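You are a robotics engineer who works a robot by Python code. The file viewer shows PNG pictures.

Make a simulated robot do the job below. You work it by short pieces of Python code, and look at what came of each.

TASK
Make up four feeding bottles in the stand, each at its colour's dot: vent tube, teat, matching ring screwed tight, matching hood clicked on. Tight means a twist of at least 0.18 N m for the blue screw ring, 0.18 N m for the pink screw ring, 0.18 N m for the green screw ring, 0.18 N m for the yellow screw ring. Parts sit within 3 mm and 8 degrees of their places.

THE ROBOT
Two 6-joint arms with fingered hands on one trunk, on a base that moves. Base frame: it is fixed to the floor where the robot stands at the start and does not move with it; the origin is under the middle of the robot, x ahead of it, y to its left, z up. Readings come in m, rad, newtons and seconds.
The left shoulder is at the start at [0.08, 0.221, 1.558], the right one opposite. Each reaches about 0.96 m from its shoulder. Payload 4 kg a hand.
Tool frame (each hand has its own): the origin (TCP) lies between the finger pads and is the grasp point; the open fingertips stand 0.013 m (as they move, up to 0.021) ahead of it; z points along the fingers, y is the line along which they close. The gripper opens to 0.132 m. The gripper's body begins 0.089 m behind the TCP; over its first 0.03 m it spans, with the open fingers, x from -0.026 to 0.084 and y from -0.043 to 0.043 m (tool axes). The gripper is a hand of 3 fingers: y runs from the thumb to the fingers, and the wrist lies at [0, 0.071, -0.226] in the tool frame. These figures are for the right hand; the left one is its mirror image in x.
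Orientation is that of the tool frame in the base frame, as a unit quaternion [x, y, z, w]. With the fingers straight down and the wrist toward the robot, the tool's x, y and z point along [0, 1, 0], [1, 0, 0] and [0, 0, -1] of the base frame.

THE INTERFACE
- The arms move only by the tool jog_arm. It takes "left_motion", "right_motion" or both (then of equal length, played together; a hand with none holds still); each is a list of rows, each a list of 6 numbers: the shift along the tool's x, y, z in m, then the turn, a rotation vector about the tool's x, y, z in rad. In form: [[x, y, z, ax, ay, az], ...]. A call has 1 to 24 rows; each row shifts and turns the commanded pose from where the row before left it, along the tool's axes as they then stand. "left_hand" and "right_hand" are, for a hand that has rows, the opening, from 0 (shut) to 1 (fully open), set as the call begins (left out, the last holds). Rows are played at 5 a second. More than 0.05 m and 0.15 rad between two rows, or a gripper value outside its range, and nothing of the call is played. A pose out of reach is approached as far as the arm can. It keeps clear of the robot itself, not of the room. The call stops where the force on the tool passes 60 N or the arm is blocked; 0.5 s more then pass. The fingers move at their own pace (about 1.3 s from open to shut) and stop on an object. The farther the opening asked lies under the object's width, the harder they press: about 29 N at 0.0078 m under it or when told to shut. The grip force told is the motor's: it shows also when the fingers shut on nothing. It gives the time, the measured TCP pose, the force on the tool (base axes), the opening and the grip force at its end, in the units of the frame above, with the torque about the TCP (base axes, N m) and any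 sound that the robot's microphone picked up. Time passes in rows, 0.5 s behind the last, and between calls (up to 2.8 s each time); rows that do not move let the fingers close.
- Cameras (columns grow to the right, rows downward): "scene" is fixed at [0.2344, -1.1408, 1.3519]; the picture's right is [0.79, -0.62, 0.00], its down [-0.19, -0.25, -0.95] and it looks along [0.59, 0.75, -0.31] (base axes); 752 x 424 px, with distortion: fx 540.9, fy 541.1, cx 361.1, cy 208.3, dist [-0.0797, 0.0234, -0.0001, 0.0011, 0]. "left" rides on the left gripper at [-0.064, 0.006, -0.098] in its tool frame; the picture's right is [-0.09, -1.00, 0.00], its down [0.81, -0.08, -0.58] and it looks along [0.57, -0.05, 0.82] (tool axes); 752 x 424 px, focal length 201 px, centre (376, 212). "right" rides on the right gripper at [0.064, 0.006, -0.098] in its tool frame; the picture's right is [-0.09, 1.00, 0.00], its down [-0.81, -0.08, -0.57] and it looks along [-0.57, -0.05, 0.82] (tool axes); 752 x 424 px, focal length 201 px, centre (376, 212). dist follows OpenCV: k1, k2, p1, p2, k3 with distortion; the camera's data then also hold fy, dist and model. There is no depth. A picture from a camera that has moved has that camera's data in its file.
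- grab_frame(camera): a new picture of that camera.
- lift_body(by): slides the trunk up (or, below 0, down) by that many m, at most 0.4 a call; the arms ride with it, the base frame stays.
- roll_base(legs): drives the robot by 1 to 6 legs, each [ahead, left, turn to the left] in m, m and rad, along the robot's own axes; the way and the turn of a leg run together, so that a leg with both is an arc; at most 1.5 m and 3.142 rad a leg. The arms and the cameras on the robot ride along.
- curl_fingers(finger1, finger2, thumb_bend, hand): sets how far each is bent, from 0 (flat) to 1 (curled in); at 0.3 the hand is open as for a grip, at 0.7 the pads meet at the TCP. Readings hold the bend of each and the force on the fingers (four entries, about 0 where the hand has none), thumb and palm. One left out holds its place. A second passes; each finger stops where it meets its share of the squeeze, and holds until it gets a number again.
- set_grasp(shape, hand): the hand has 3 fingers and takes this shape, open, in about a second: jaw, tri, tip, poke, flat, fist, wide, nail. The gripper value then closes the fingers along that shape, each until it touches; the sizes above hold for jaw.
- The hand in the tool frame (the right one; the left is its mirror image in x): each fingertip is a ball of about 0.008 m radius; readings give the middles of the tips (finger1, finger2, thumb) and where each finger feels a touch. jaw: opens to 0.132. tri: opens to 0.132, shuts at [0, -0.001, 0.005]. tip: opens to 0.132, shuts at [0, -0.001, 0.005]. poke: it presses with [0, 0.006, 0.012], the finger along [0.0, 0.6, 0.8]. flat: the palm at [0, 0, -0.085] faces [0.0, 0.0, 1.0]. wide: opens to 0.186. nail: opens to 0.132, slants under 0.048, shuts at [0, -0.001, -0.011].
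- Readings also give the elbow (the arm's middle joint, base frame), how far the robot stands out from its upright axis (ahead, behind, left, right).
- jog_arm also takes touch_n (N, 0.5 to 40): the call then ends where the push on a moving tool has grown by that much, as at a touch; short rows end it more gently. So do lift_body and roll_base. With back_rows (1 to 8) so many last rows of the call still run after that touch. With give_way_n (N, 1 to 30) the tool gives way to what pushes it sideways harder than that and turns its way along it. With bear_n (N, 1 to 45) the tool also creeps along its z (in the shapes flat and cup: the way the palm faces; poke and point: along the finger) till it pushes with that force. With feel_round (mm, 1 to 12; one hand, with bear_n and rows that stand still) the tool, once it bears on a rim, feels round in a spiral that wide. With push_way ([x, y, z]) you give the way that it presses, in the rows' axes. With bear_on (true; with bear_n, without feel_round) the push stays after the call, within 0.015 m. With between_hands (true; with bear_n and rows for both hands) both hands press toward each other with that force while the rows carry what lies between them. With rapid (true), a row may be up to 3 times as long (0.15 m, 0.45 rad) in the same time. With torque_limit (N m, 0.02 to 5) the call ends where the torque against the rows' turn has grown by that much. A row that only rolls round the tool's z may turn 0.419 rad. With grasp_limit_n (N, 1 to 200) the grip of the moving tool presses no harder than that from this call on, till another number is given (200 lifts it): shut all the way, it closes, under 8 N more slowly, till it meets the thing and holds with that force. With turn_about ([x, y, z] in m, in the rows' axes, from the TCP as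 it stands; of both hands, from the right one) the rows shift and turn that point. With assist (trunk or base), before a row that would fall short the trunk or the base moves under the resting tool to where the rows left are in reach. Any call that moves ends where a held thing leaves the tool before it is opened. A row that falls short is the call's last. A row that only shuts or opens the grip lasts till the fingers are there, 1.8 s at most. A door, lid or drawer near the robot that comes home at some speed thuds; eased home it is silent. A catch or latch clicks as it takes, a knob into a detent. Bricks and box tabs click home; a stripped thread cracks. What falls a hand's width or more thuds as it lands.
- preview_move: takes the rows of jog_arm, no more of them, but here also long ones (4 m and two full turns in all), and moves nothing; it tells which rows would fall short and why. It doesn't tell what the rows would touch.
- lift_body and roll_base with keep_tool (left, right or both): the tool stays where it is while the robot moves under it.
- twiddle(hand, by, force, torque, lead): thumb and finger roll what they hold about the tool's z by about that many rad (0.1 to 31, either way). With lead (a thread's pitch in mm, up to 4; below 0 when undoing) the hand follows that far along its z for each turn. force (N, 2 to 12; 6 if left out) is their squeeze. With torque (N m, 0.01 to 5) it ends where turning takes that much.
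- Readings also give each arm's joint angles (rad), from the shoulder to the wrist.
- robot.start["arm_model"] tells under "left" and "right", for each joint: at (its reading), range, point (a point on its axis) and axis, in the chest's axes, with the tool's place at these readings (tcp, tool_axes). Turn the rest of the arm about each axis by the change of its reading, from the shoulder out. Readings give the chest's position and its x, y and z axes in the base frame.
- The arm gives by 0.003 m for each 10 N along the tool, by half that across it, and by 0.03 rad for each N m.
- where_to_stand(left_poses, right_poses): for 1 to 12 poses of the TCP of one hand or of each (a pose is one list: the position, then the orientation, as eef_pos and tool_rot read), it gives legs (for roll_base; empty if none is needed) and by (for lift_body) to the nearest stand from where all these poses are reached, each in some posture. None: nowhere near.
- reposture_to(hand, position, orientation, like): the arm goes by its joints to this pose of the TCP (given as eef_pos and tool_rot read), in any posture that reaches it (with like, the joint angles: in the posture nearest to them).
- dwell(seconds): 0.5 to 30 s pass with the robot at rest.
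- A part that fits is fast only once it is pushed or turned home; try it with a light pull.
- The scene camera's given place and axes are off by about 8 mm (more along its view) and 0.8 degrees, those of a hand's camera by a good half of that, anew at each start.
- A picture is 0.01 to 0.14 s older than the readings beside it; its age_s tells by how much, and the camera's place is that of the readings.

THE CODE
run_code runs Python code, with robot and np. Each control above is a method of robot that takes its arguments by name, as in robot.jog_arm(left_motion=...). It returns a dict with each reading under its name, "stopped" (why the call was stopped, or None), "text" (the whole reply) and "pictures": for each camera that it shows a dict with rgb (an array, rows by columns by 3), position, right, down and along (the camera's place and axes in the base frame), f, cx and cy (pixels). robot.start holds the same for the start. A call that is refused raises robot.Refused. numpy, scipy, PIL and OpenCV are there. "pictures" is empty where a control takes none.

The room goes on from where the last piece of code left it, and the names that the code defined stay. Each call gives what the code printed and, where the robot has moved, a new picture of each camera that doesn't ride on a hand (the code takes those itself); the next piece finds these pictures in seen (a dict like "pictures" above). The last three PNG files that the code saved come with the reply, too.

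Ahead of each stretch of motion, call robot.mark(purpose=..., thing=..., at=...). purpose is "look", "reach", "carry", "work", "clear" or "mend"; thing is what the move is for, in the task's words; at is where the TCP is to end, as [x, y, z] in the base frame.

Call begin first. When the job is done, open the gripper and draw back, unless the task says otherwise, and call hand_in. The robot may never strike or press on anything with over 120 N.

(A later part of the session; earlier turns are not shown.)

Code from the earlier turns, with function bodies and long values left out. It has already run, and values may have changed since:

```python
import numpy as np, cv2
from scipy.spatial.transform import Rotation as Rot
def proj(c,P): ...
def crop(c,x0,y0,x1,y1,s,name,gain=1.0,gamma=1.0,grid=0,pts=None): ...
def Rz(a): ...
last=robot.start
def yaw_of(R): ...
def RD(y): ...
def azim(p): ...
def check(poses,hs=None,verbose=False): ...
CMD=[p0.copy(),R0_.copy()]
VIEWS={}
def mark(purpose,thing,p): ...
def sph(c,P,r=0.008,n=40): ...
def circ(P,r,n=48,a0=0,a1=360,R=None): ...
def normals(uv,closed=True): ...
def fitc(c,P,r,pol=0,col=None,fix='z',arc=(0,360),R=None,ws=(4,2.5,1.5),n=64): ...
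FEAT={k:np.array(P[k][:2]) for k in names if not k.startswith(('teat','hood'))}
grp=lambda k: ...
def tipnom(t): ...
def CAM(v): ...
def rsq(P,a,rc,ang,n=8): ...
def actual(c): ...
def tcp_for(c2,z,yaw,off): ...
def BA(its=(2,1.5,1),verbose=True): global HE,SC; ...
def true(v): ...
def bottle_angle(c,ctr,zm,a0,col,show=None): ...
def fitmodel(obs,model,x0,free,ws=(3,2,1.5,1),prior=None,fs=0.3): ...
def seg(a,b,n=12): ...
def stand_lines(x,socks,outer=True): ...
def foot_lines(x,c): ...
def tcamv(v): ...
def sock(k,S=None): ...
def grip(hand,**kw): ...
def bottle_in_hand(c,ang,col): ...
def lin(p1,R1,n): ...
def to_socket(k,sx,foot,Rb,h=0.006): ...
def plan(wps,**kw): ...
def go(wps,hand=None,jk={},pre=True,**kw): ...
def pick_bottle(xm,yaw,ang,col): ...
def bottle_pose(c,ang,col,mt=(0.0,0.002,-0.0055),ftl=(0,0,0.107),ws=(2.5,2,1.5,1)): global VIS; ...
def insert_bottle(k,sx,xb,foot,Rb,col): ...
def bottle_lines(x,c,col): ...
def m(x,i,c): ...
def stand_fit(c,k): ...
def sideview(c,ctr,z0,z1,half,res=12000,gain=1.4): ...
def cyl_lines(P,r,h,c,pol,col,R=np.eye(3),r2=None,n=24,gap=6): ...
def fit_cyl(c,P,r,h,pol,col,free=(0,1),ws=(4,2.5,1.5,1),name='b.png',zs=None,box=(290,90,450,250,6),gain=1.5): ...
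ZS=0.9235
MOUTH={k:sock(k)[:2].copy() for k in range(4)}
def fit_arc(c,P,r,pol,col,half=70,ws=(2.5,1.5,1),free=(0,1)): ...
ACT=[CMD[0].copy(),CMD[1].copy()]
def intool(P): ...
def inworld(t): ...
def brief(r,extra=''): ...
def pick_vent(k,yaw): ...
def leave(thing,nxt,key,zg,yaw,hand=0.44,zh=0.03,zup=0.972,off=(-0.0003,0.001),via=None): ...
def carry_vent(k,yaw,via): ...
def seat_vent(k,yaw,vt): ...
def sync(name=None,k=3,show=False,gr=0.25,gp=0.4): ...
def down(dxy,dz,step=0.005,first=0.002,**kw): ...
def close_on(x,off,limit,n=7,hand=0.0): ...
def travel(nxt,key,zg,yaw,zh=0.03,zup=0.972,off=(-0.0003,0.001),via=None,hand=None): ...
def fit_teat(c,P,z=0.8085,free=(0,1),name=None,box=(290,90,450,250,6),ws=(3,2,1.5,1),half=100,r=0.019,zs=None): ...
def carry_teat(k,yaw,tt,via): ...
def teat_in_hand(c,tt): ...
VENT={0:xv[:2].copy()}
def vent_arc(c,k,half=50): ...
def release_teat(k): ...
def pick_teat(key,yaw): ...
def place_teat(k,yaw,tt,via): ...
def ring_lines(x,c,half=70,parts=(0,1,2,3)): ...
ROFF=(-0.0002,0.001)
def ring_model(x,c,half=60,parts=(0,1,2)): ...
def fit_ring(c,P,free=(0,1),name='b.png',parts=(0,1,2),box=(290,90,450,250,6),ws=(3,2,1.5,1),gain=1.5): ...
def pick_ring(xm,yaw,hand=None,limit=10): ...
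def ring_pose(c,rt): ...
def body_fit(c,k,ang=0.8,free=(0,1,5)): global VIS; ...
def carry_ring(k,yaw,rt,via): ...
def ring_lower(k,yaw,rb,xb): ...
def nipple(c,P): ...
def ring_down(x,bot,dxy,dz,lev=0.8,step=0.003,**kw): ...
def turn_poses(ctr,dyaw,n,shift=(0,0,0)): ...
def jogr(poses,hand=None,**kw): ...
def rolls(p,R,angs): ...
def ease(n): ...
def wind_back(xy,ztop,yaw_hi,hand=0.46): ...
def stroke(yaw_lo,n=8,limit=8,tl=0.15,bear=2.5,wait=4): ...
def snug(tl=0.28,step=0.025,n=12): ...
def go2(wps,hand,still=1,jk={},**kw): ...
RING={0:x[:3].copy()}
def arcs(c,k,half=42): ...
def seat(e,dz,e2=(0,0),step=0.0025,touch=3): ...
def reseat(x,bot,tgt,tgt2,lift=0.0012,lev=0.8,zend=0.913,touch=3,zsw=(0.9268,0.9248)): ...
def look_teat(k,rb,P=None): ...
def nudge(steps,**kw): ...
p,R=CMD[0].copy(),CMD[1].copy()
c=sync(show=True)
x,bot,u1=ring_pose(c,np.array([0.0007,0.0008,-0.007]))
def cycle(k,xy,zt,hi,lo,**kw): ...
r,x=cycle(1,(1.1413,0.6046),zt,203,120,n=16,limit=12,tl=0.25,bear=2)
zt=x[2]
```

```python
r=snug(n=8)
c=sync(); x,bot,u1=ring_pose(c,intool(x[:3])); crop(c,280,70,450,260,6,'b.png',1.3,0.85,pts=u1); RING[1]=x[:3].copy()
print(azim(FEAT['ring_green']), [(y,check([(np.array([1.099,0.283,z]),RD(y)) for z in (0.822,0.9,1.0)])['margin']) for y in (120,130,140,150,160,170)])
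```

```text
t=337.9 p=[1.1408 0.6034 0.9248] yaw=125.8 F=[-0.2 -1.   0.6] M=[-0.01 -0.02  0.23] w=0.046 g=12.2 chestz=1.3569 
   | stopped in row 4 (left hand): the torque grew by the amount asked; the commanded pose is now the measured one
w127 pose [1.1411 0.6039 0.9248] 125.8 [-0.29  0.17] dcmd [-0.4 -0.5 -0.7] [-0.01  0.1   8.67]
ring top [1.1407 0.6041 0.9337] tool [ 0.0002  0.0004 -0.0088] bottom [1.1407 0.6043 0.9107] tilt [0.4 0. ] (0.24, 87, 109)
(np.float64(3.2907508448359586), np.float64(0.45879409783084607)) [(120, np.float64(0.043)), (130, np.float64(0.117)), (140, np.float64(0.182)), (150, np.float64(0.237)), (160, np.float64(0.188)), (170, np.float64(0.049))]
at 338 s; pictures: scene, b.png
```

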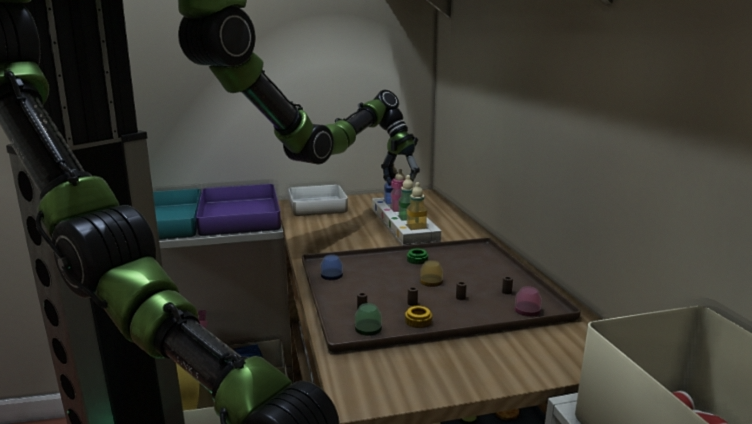

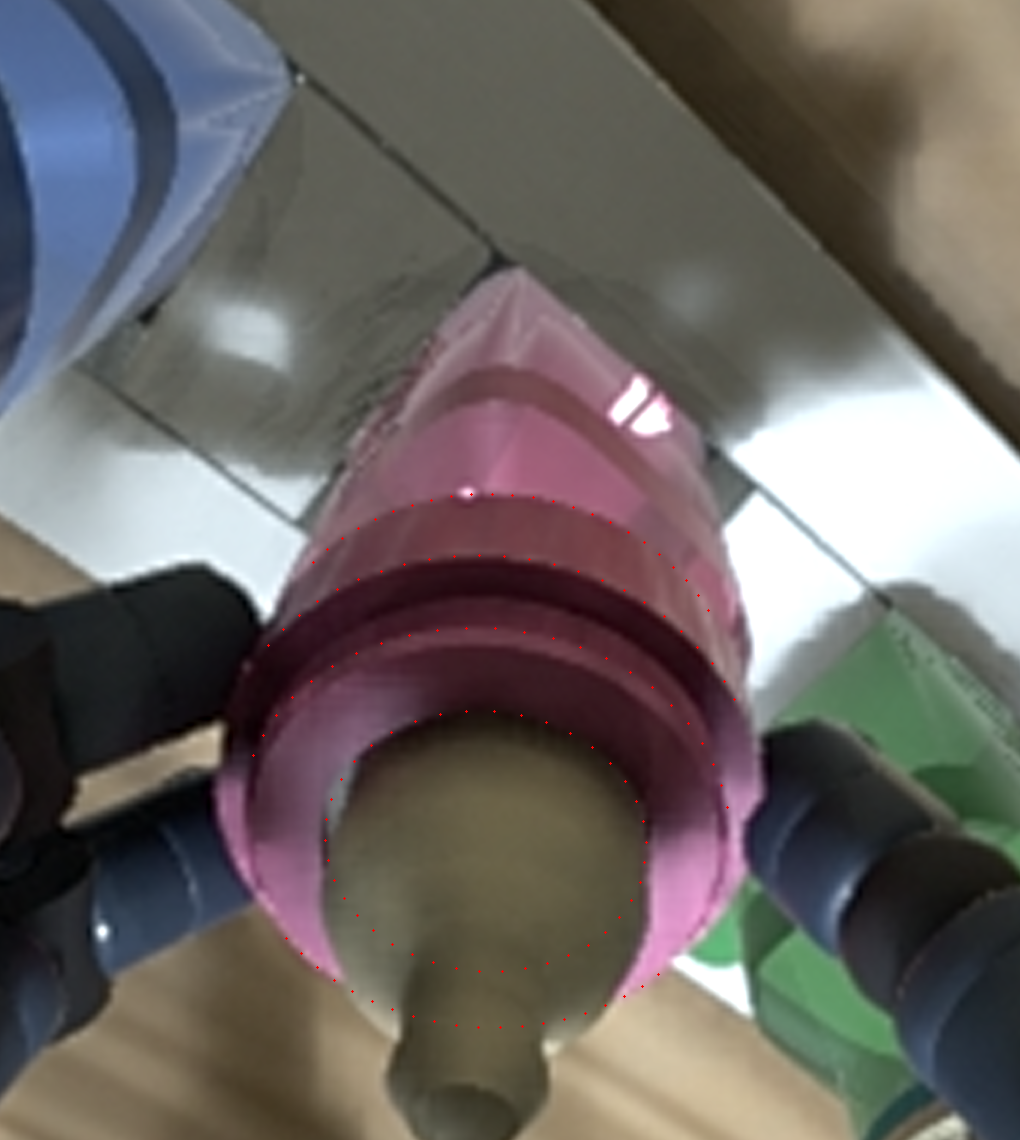

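```python
CMD[0],CMD[1]=ACT[0].copy(),ACT[1].copy()
FEAT['ring_green']=np.array([1.0987,0.283])
g=tcp_for(FEAT['ring_green'],0.862,150,ROFF); p=CMD[0]; y0=yaw_of(CMD[1])%360
wps=[(p[0],p[1],1.005,y0),(1.108,0.325,1.0,148),(g[0],g[1]+0.004,g[2]+0.03,150),g]
ps=plan(wps,blend=[0.02,0.05,0.02]); print(np.array([np.r_[a,yaw_of(b)] for a,b in ps]))
mark('reach','green screw ring',(g[0],g[1],0.822))
r=go2(wps,0.52,blend=[0.02,0.05,0.02])
c=sync(show=True); xm,q=fit_ring(c,[*FEAT['ring_green'],0.829]); print(xm,q,intool(xm))
```

```text
[[  1.1411   0.6039   0.9378 125.8008]
 [  1.1411   0.6039   0.9646 125.8008]
 [  1.1402   0.5962   1.0024 126.4162]
 [  1.1349   0.552    1.0041 129.9322]
 [  1.1296   0.5075   1.0033 133.4769]
 [  1.1244   0.4629   1.0025 137.0217]
 [  1.1191   0.4184   1.0017 140.5664]
 [  1.1138   0.3739   1.0009 144.1111]
 [  1.1084   0.332    0.9883 147.3208]
 [  1.1042   0.3078   0.9519 148.8913]
 [  1.1014   0.295    0.9161 149.5533]
 [  1.0997   0.2867   0.8891 149.9349]
 [  1.0995   0.2835   0.8708 150.    ]
 [  1.0995   0.2823   0.862  150.    ]]
{'margin': np.float64(0.036), 'forearm_low': np.float64(0.999), 'dq': np.float64(0.18), 'n': 15}
t=342.2 p=[1.0956 0.2794 0.8642] yaw=149.5 F=[ 0.1 -0.3  0.2] M=[-0.02 -0.01  0.02] w=0.0678 g=0.0 chestz=1.3576 
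w128 pose [1.0964 0.2802 0.864 ] 149.51 [0.12 0.15] dcmd [-3.1 -2.1  2. ] [ 0.15 -0.12 -0.49]
[1.0985 0.2825 0.829 ] (0.24, 58, 81) [-0.003  -0.0006  0.035 ]
at 342 s; pictures: scene, a.png, b.png
```

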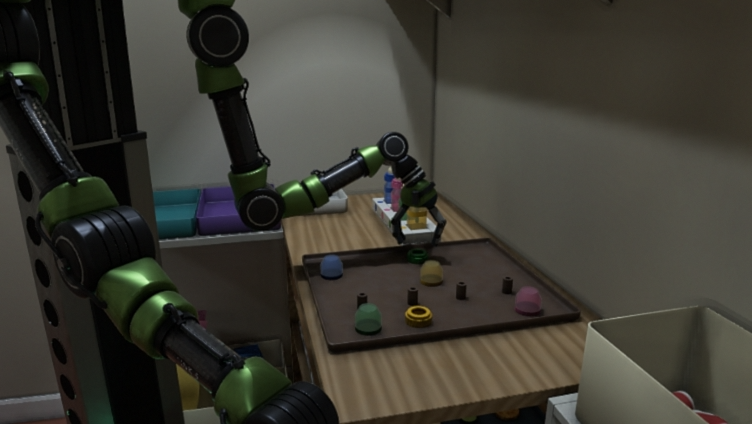

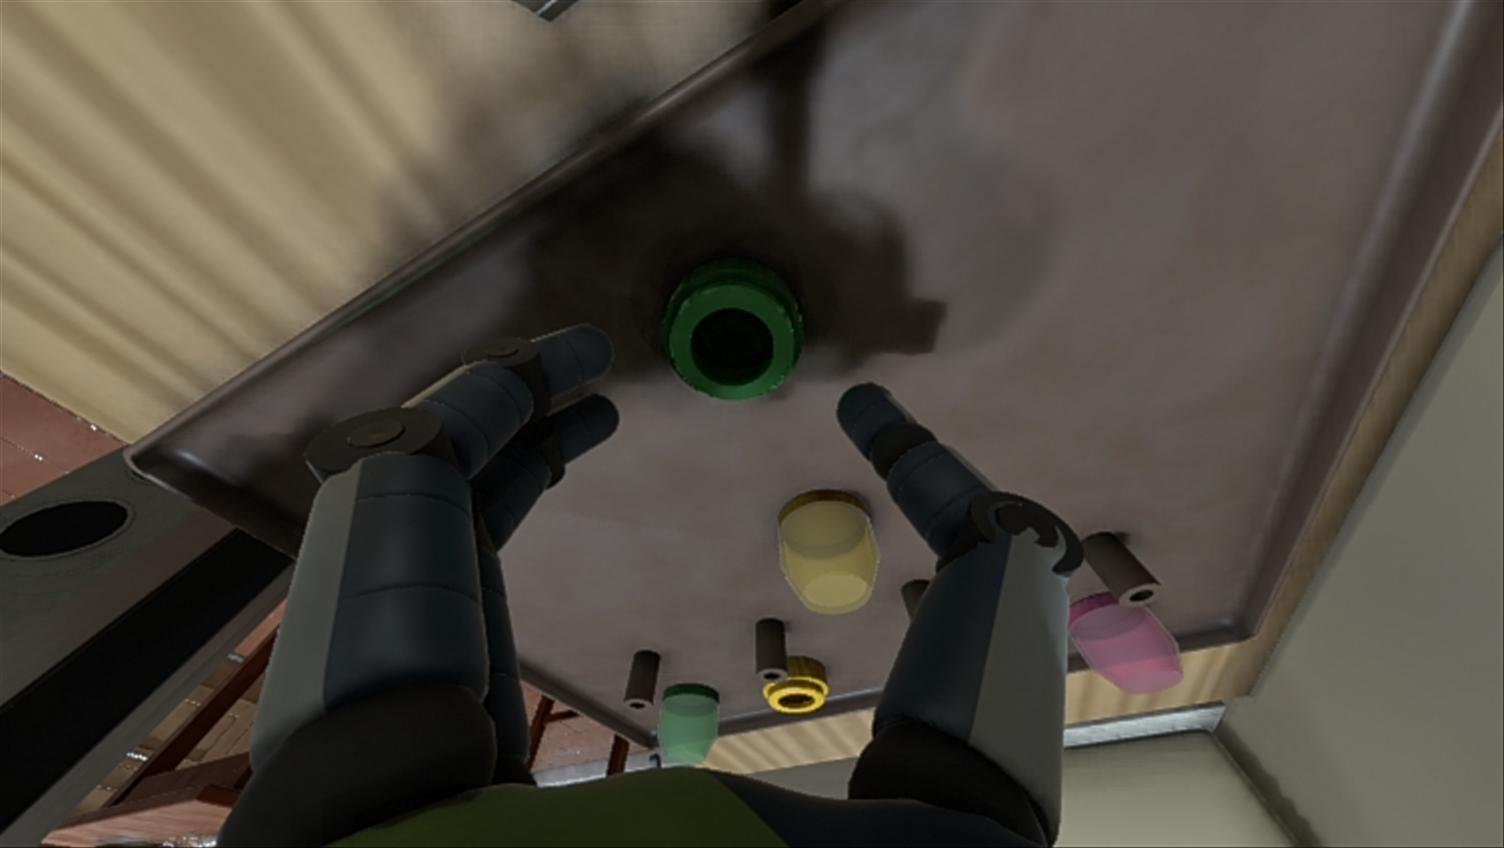

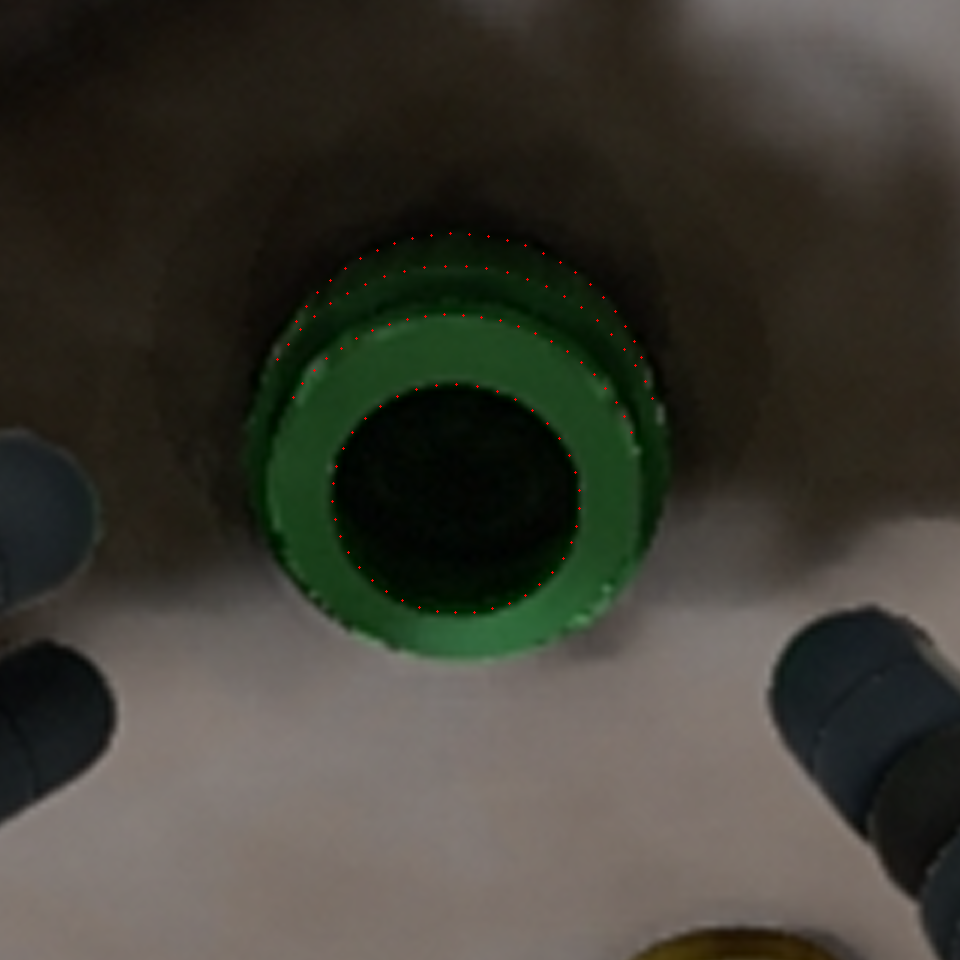

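```python
CMD[0]=ACT[0]+[0.0004,0.0003,-0.0005]; CMD[1]=ACT[1].copy()
rt=pick_ring(xm,150)
c=CAM(list(VIEWS)[-1]); xa,q=fit_arc(c,[*xm[:2],0.806],0.0265,0,None,half=55,ws=(2,1.5,1)); print(xa,q,intool(xa))
x,bot,u1=ring_pose(c,rt); crop(c,280,70,450,260,6,'b.png',1.6,0.85,pts=u1)
```

```text
{'margin': np.float64(0.494), 'forearm_low': np.float64(0.995), 'dq': np.float64(0.04), 'n': 4}
t=343.3 p=[1.0973 0.2835 0.8233] yaw=150.1 F=[-0.5  0.6  0.4] M=[ 0.01  0.04 -0.01] w=0.0678 g=0.1 chestz=1.3576 
w129 pose [1.0978 0.283  0.8225] 150.09 [-0.11 -0.41] dcmd [-1.4  1.1  0.5] [-0.41  0.11  0.09]
before closing [1.0979 0.2822 0.829 ] (0.22, 44, 65) [ 0.0007 -0.0004 -0.0065]
correction [ 0.9 -1.4  0.7]
t=345.7 p=[1.0991 0.281  0.8208] yaw=150.1 F=[0.5 0.7 0.6] M=[-0.03 -0.    0.02] w=0.0463 g=10.2 chestz=1.3576 
[5.0, 4.9, 0.0, 0.0, 10.0, 0.1] [[-0.0117, 0.0316, 0.0054], [0.012, 0.0322, 0.0043], [-0.0007, -0.0306, 0.0042]]
w130 pose [1.0987 0.2811 0.8206] 150.02 [-0.04 -0.38] dcmd [ 0.1 -0.4 -1.2] [-0.28  0.02 -0.  ]
held [1.0985 0.2828 0.8315] (0.18, 66, 80) [-0.0013  0.001  -0.011 ]
[1.0981 0.2818 0.806  0.0265] (0.17, 30, 35) [-0.0004  0.0009  0.0146]
ring top [1.0984 0.2826 0.8312] tool [-0.0011  0.001  -0.0107] bottom [1.0986 0.2822 0.8082] tilt [-1.  -0.4] (0.17, 91, 103)
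at 346 s; pictures: scene, b.png
```

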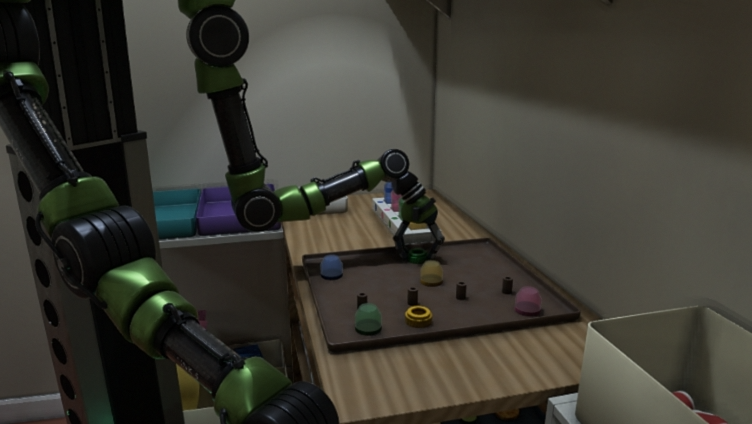

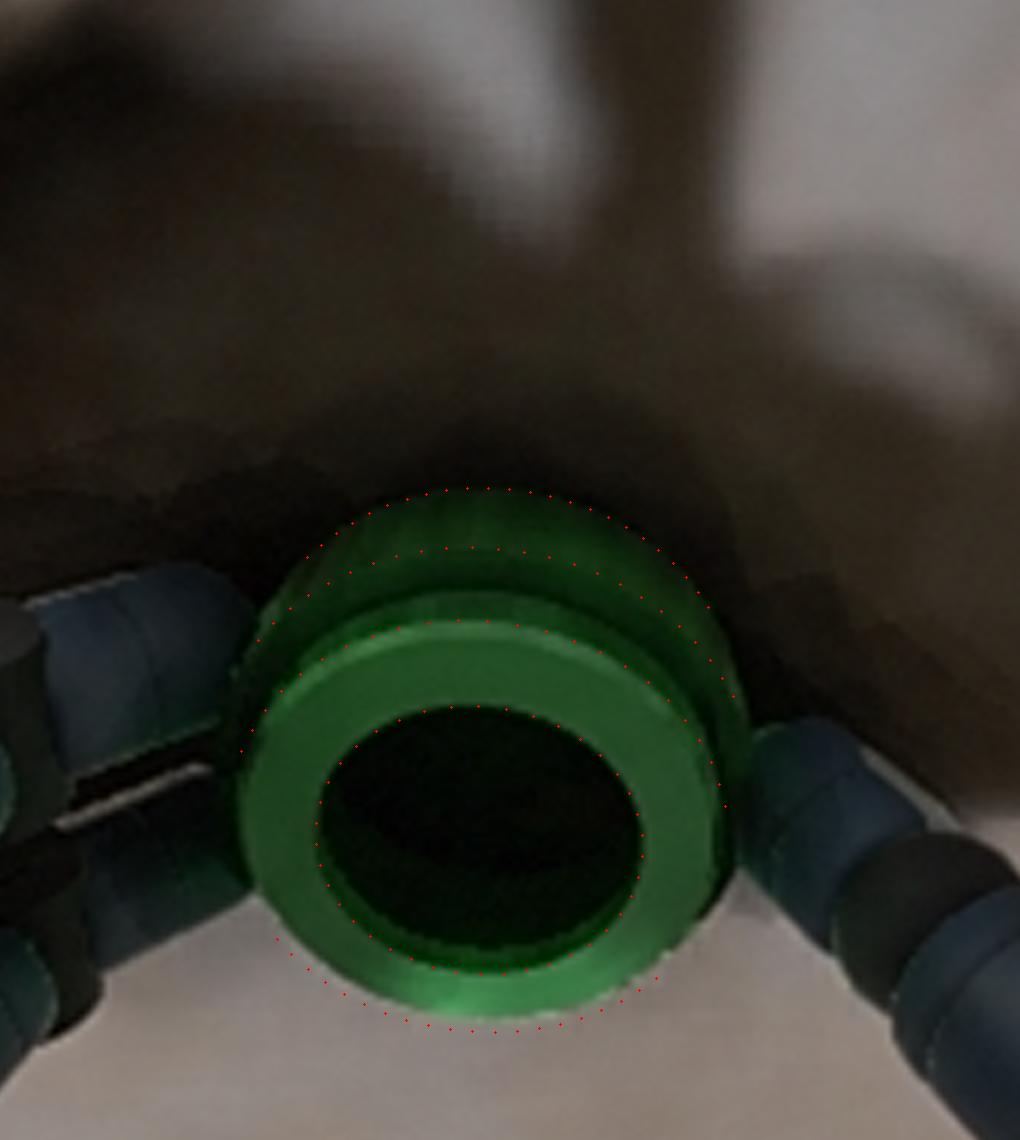

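```python
rt=np.array([-0.0004,0.0009,-0.0084])
x,bot,xt,xb=carry_ring(2,192,rt,[0.93,(1.108,0.335,1.003,157)])
c=CAM(list(VIEWS)[-1]); o=arcs(c,2); print(VENT[2])
d=c['position']-np.array([*MOUTH[2],ZS]); a=np.degrees(np.arctan2(d[1],d[0]))
crop(c,338,132,394,166,24,'a.png',1.3,0.85,pts=np.vstack([proj(c,circ(v[:3],v[3],36,a-45,a+45)) for v in list(o.values())[:2]]))
```

```text
{'margin': np.float64(0.112), 'forearm_low': np.float64(0.997), 'dq': np.float64(0.11), 'n': 13}
t=348.8 p=[1.142  0.5201 0.978 ] yaw=191.9 F=[-0.6 -0.7 -0.6] M=[-0.02 -0.01 -0.03] w=0.0464 g=10.1 chestz=1.3576 
w131 pose [1.1428 0.5207 0.9779] 191.95 [-0.13  0.25] dcmd [ 0.4  0.1 -1.7] [ 0.25  0.13 -0.05]
ring top [1.1418 0.5204 0.9858] tool [-0.      0.0011 -0.0079] bottom [1.1421 0.5209 0.9628] tilt [ 1.2 -0.9] (0.21, 104, 118)
teat [1.141  0.5219 0.928  0.0191] (0.13, 17, 18) was [1.1409 0.5218] mouth [1.1421 0.5198]
bottle by its band [1.142  0.5213] 1.3 (0.27, 23, 31)
teat [1.1411 0.5219 0.928  0.0191] (0.14, 19, 19)
vent [1.1414 0.5192 0.9235 0.0192] (0.13, 36, 36)
neck [1.1429 0.5201 0.9175 0.0192] (0.13, 28, 33)
[1.1416 0.5211]
at 349 s; pictures: scene, b.png, a.png
```

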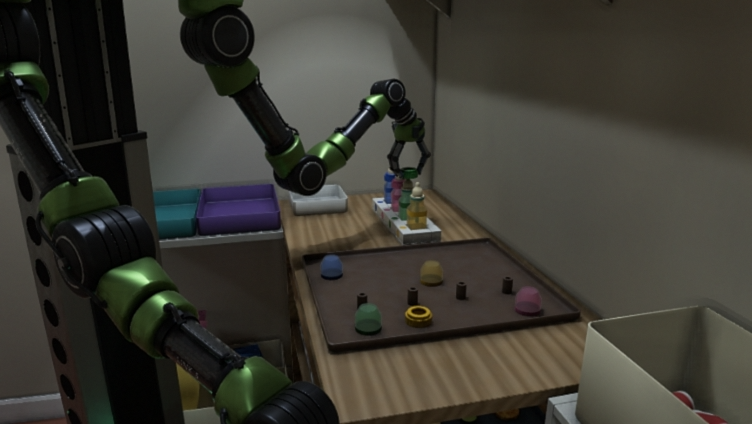

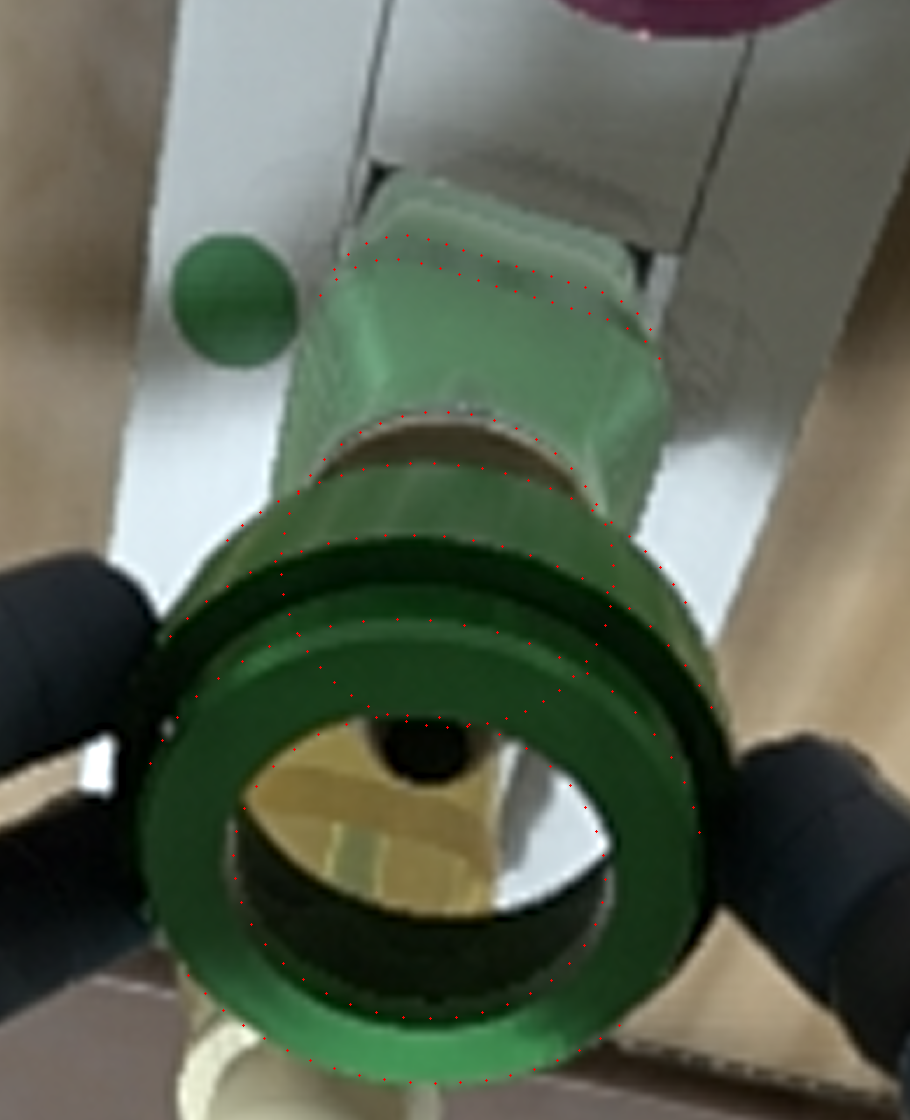

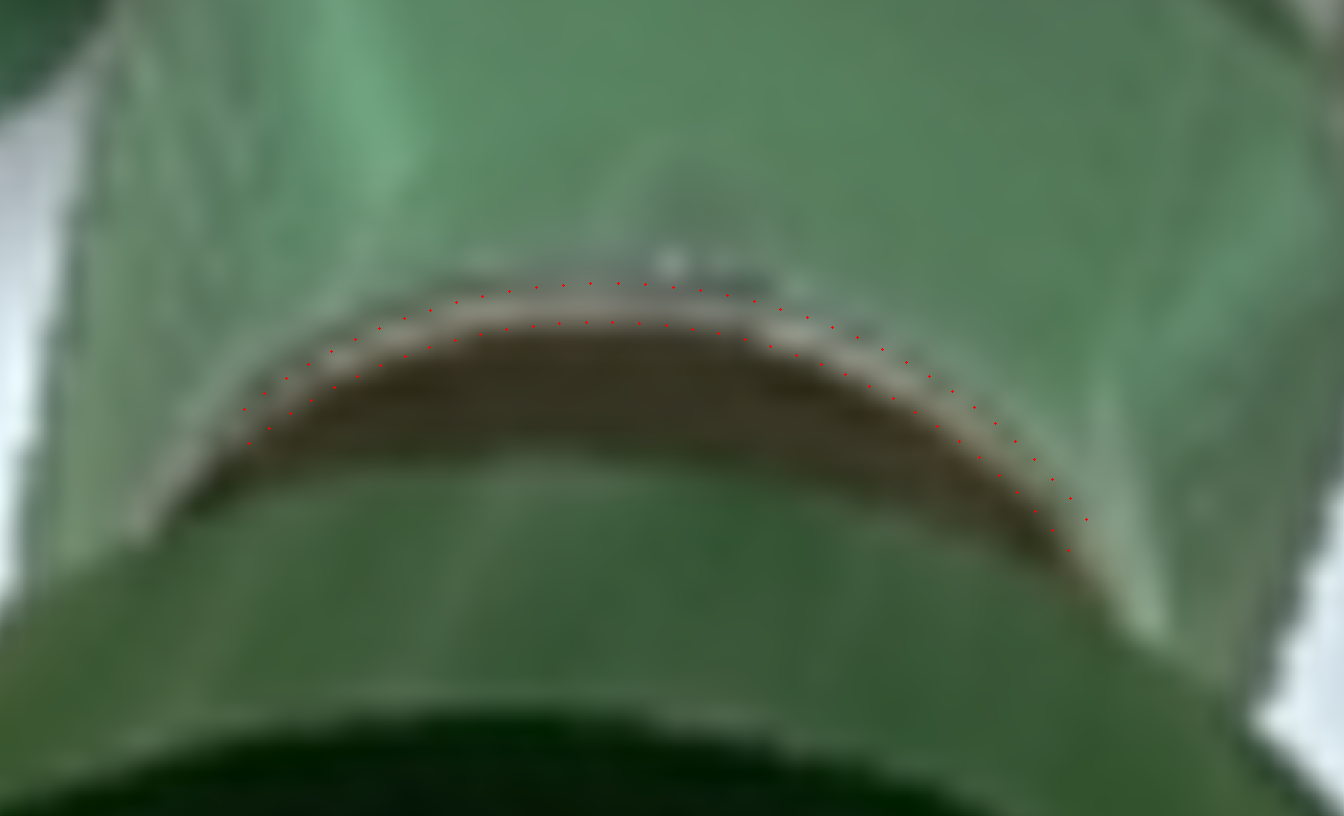

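```python
rb=np.array([-0.0003,0.0009,0.0146])
CMD[0][:2]=ACT[0][:2]; CMD[0][2]=0.9785; CMD[1]=Rot.from_rotvec(0.5*Rot.from_matrix(ACT[1]@CMD[1].T).as_rotvec()).as_matrix()@CMD[1]
r=nudge([(-0.0006,0.0004,-0.008),(0,0,-0.012),(0,0,-0.008),(0,0,-0.003)]); zc=CMD[0][2]
x,bot,e=look_teat(2,rb,[1.141,0.5217]); print(zc)
```

```text
t=350.1 p=[1.1424 0.5219 0.9468] yaw=191.9 F=[-0.3 -1.2  0. ] M=[ 0.03 -0.01 -0.02] w=0.0464 g=10.1 chestz=1.3576 
w132 pose [1.1427 0.5223 0.9473] 191.97 [-0.24  0.26] dcmd [ 0.5  1.2 -0.2] [ 0.11  0.15 -0.  ]
ring top [1.1417 0.522  0.955 ] tool [ 0.0001  0.0011 -0.0077] bottom [1.1419 0.5224 0.932 ] tilt [ 1.2 -0.7] (0.15, 109, 118)
nipple [1.1404 0.5225 0.964 ] (0.24, 18, 22) ring bottom [1.1417 0.5225 0.9327] teat-ring mm [-1.26  0.  ] in tool [-0.26  1.23  0.01]
0.9475
at 350 s; pictures: scene, b.png
```

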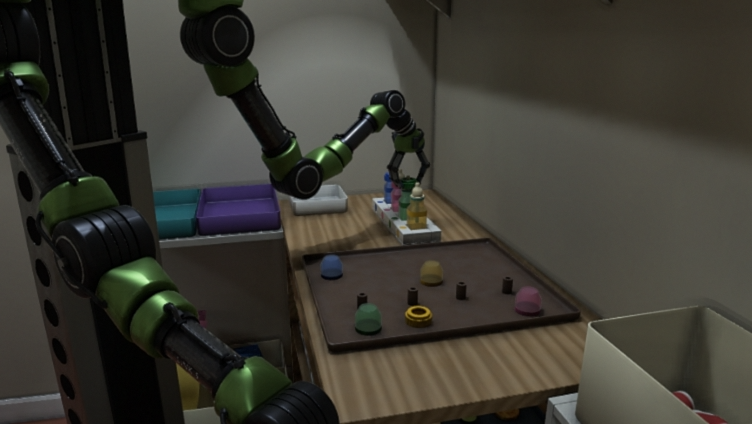

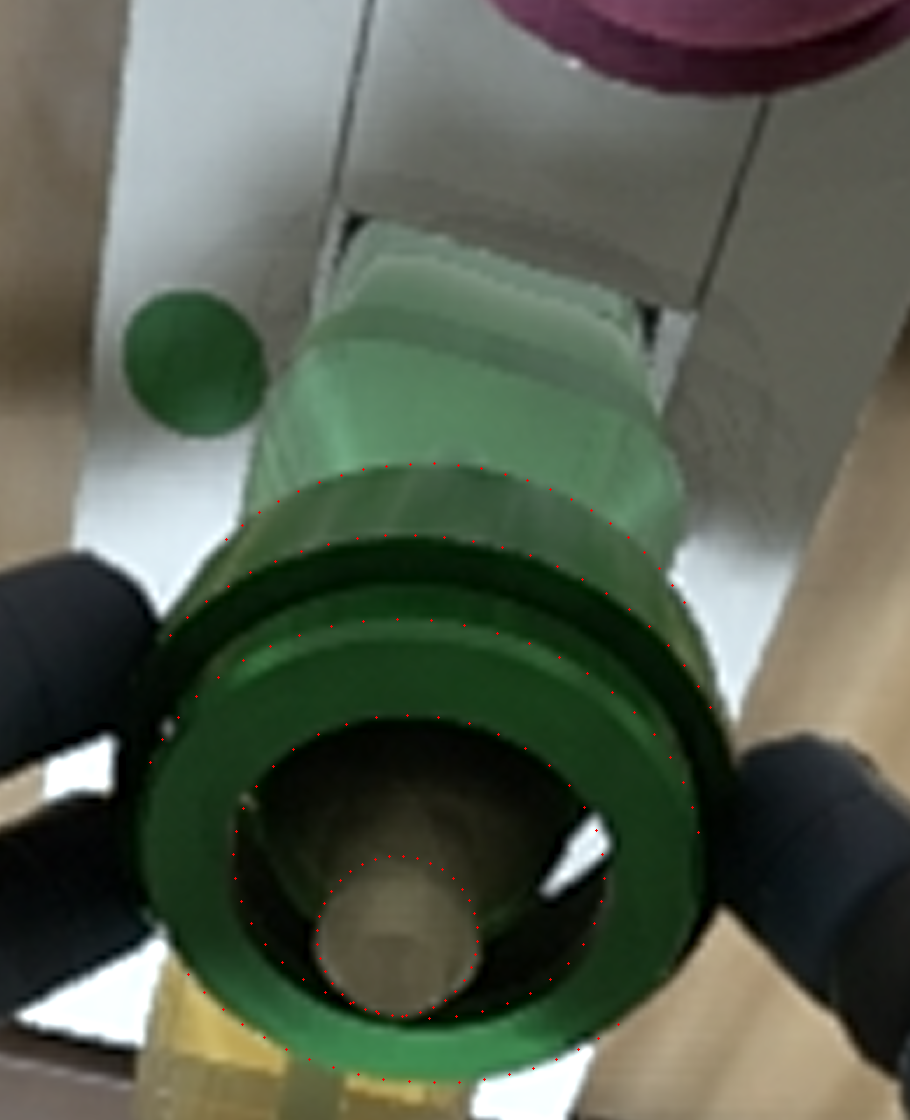

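```python
r=nudge([(-0.00095,-0.00045,-0.0003),(0,0,-0.0015),(0,0,-0.002),(0,0,-0.002),(0,0,-0.0012),(0,0,0),(0,0,0)])
c=sync(); x,bot,u1=ring_pose(c,rb-[0,0,0.023]); xb,u2=body_fit(c,2); print(inworld(rb))
crop(c,300,85,430,245,7,'b.png',1.3,0.85,pts=np.vstack([u1,u2]))
```

```text
t=351.6 p=[1.1416 0.5204 0.9421] yaw=191.9 F=[-0.7 -0.4  2.3] M=[-0.    0.05  0.03] w=0.0447 g=9.9 chestz=1.3577 
w133 pose [1.1417 0.5211 0.9416] 191.86 [-0.11  0.2 ] dcmd [ 0.3 -0.   1.2] [ 0.02 -0.01 -0.11]
ring top [1.1419 0.5212 0.9491] tool [-0.0001 -0.0001 -0.0075] bottom [1.1417 0.5211 0.9261] tilt [-0.3  0.4] (0.16, 107, 120)
bottle by its band [1.1414 0.5198] 0.4 (0.15, 32, 35)
[1.1408 0.5213 0.927 ]
at 352 s; pictures: scene, b.png
```

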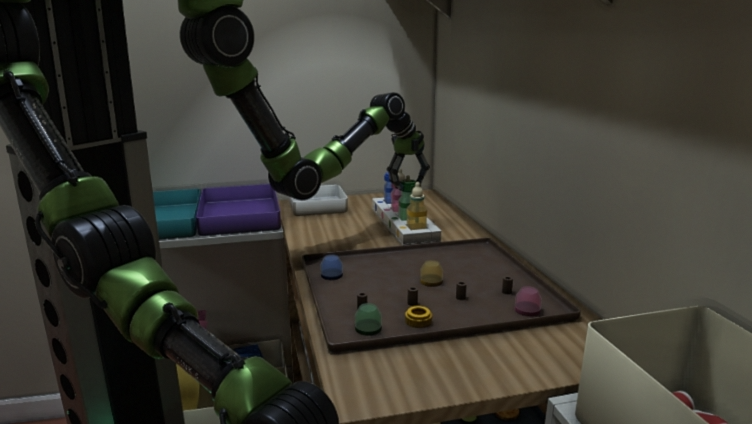

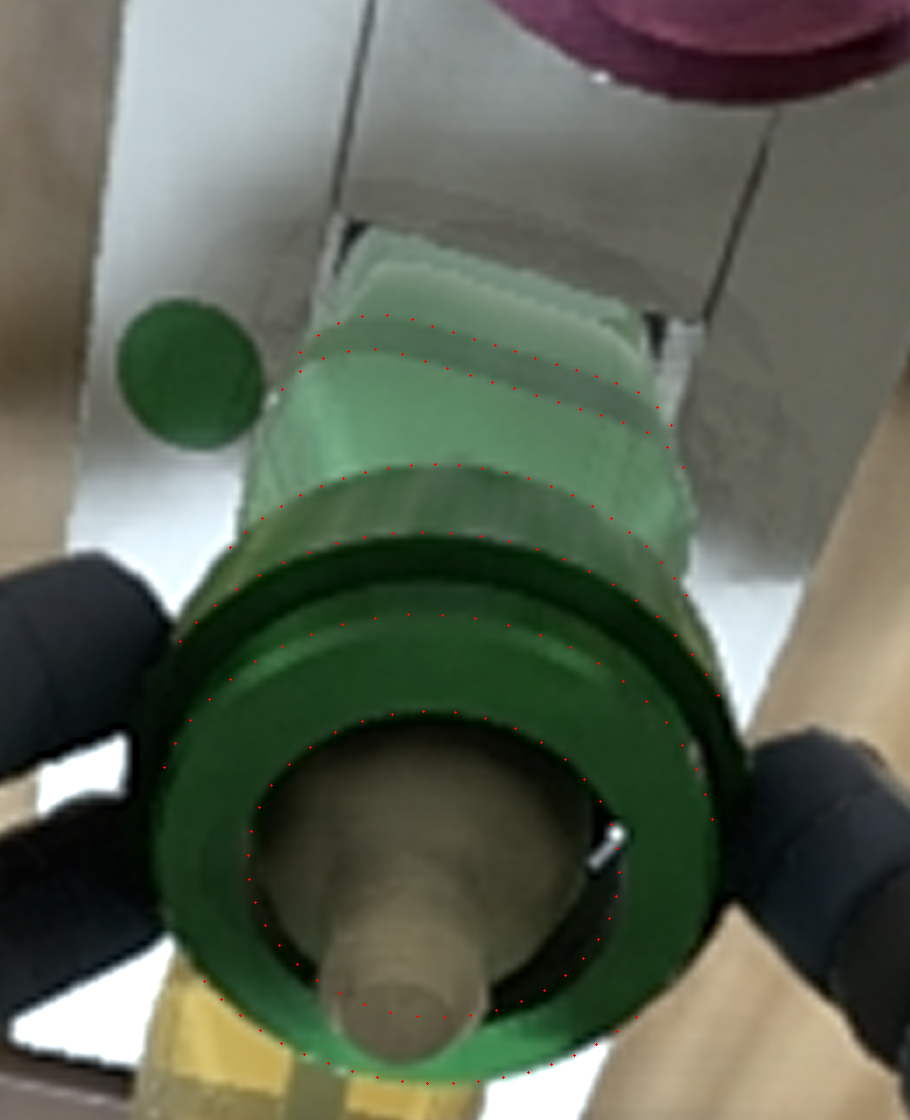

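```python
mark('mend','green screw ring onto its bottle',(1.1415,0.520,0.932))
r=nudge([(0,0,0.0027),(0,0,0),(-0.0006,-0.0009,0)])
c=sync(); x,bot,u1=ring_pose(c,rb-[0,0,0.023]); xb,u2=body_fit(c,2); xn,q=nipple(c,[1.141,0.5215]); print(xn,q,inworld(rb),last['left_fingertips'])
crop(c,300,85,430,245,7,'b.png',1.5,0.85,pts=np.vstack([u1,u2,proj(c,sph(c,xn,0.0061,36))]))
```

```text
t=352.6 p=[1.1412 0.5196 0.9435] yaw=191.9 F=[ 0.4  0.2 -0.5] M=[-0.01 -0.    0.03] w=0.0447 g=10.0 chestz=1.3576 
w134 pose [1.1414 0.5199 0.9427] 191.91 [-0.17  0.27] dcmd [ 0.5 -0.3 -0.8] [ 0.08  0.05 -0.03]
ring top [1.1416 0.5199 0.9499] tool [ 0.     -0.0001 -0.0072] bottom [1.1413 0.52   0.9269] tilt [0.3 0.7] (0.16, 103, 118)
bottle by its band [1.1415 0.52  ] 0.2 (0.18, 33, 36)
[1.141  0.5206 0.964 ] (0.31, 9, 17) [1.1405 0.5201 0.9282] [[-0.0121, 0.0303, 0.0047], [0.0125, 0.0311, 0.0049], [-0.0002, -0.0327, 0.0042]]
at 353 s; pictures: scene, b.png
```

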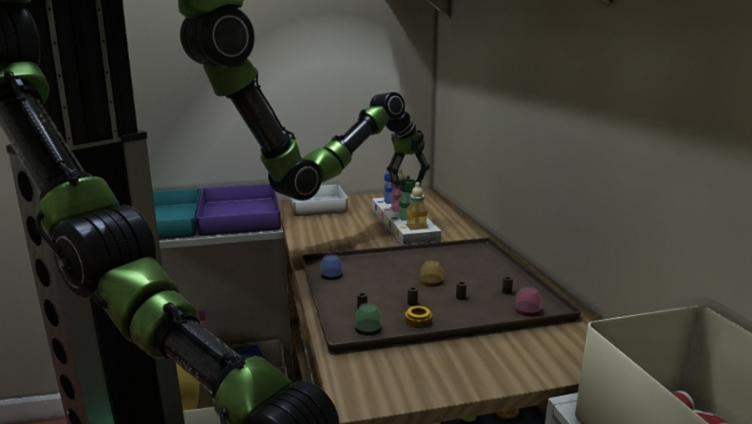

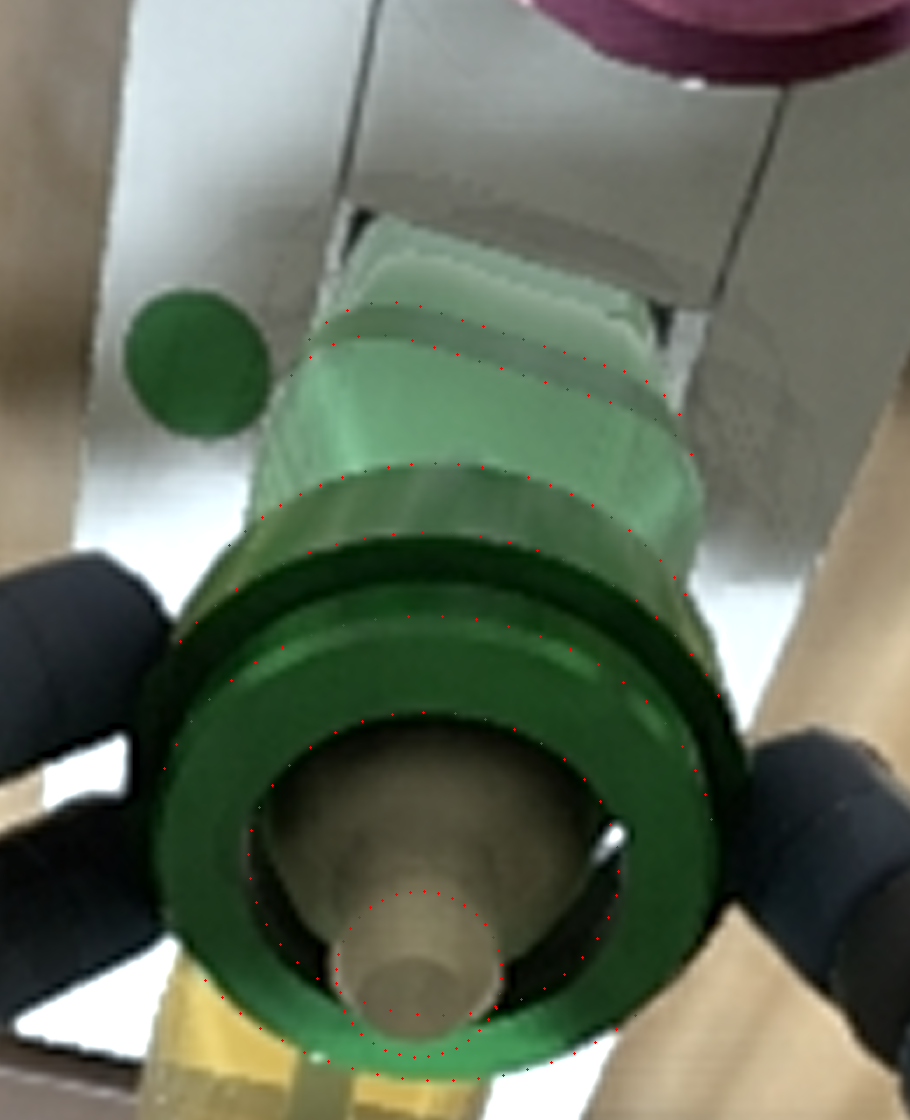

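```python
rb=np.array([0.0,-0.0001,0.0150])
mark('carry','green screw ring onto its bottle',(1.1415,0.520,0.932))
r=nudge([(-0.0002,0,-0.001)]+[(0,0,-0.002)]*7,touch_n=3)
c=sync(); x,bot,u1=ring_pose(c,rb-[0,0,0.023]); xb,u2=body_fit(c,2); print(inworld(rb))
crop(c,300,85,430,245,7,'b.png',1.5,0.85,pts=np.vstack([u1,u2]))
```

```text
t=355.0 p=[1.1404 0.5218 0.9317] yaw=191.9 F=[-0.2  0.2  0.7] M=[ 0.   -0.05 -0.03] w=0.0447 g=10.2 chestz=1.3576 
   | stopped in row 8 (left hand): the force on the tool changed by as much as was asked; the commanded pose now lies on the row's line, as far along as the tool got
w135 pose [1.1405 0.5218 0.9315] 191.9 [-0.13  0.3 ] dcmd [-0.4  1.7  3.3] [ 0.1  -0.   -0.03]
ring top [1.1407 0.5217 0.9387] tool [ 0.     -0.0001 -0.0072] bottom [1.1406 0.5218 0.9157] tilt [0.1 0.2] (0.2, 83, 110)
bottle by its band [1.1406 0.5207] 9.0 (0.32, 12, 20)
[1.1406 0.5219 0.9165]
at 355 s; pictures: scene, b.png
```

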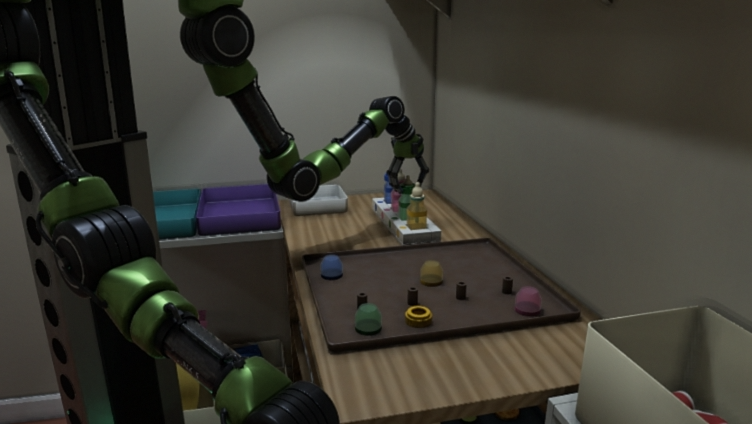

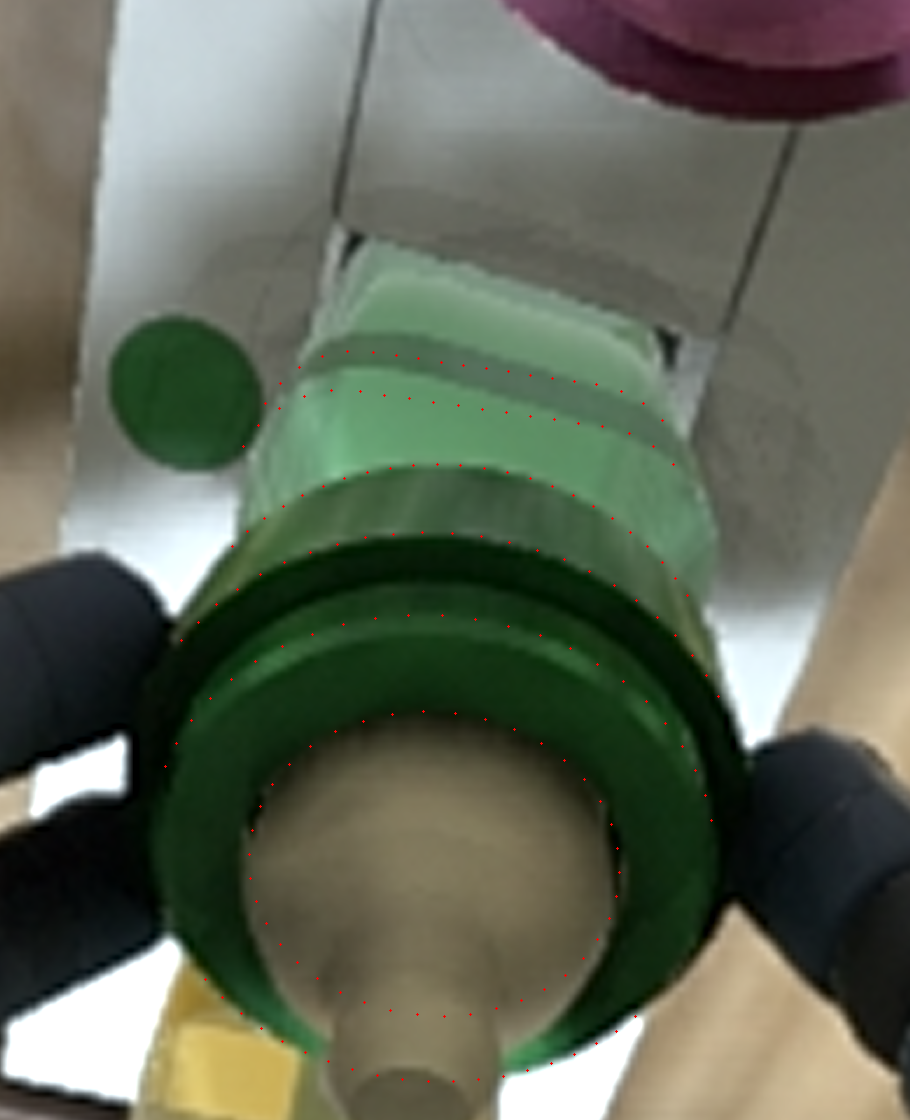

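```python
mark('work','screw the green ring tight',(1.1417,0.5204,0.925))
CMD[0][:2]=[1.1408,0.5211]
print([ (y,check([(np.array([1.1417,0.5204,0.93]),RD(y))])['margin']) for y in (196,195,194,121,120)])
p,R=CMD[0].copy(),CMD[1].copy()
r=jogr(rolls(p,R,np.radians(yaw_of(R)%360-120)*ease(7)),bear_n=3,torque_limit=0.15)
c=sync(show=True); x,bot,u1=ring_pose(c,np.array([0.0,-0.0001,-0.0072]))
crop(c,280,70,450,260,6,'b.png',1.3,0.85,pts=u1)
```

```text
[(196, np.float64(0.071)), (195, np.float64(0.089)), (194, np.float64(0.106)), (121, np.float64(0.106)), (120, np.float64(0.096))]
t=357.0 p=[1.1394 0.5199 0.9316] yaw=120.0 F=[ 0.9 -0.7  1.4] M=[-0.03 -0.01  0.05] w=0.0456 g=9.8 chestz=1.3576 
w136 pose [1.1397 0.5203 0.9313] 120.03 [0.09 0.17] dcmd [-1.1 -0.8 -0.2] [-0.06 -0.23  0.03]
ring top [1.1396 0.5206 0.9391] tool [-0.      0.0003 -0.0077] bottom [1.1399 0.5205 0.9161] tilt [-0.2 -0.7] (0.21, 94, 115)
at 357 s; pictures: scene, a.png, b.png
```

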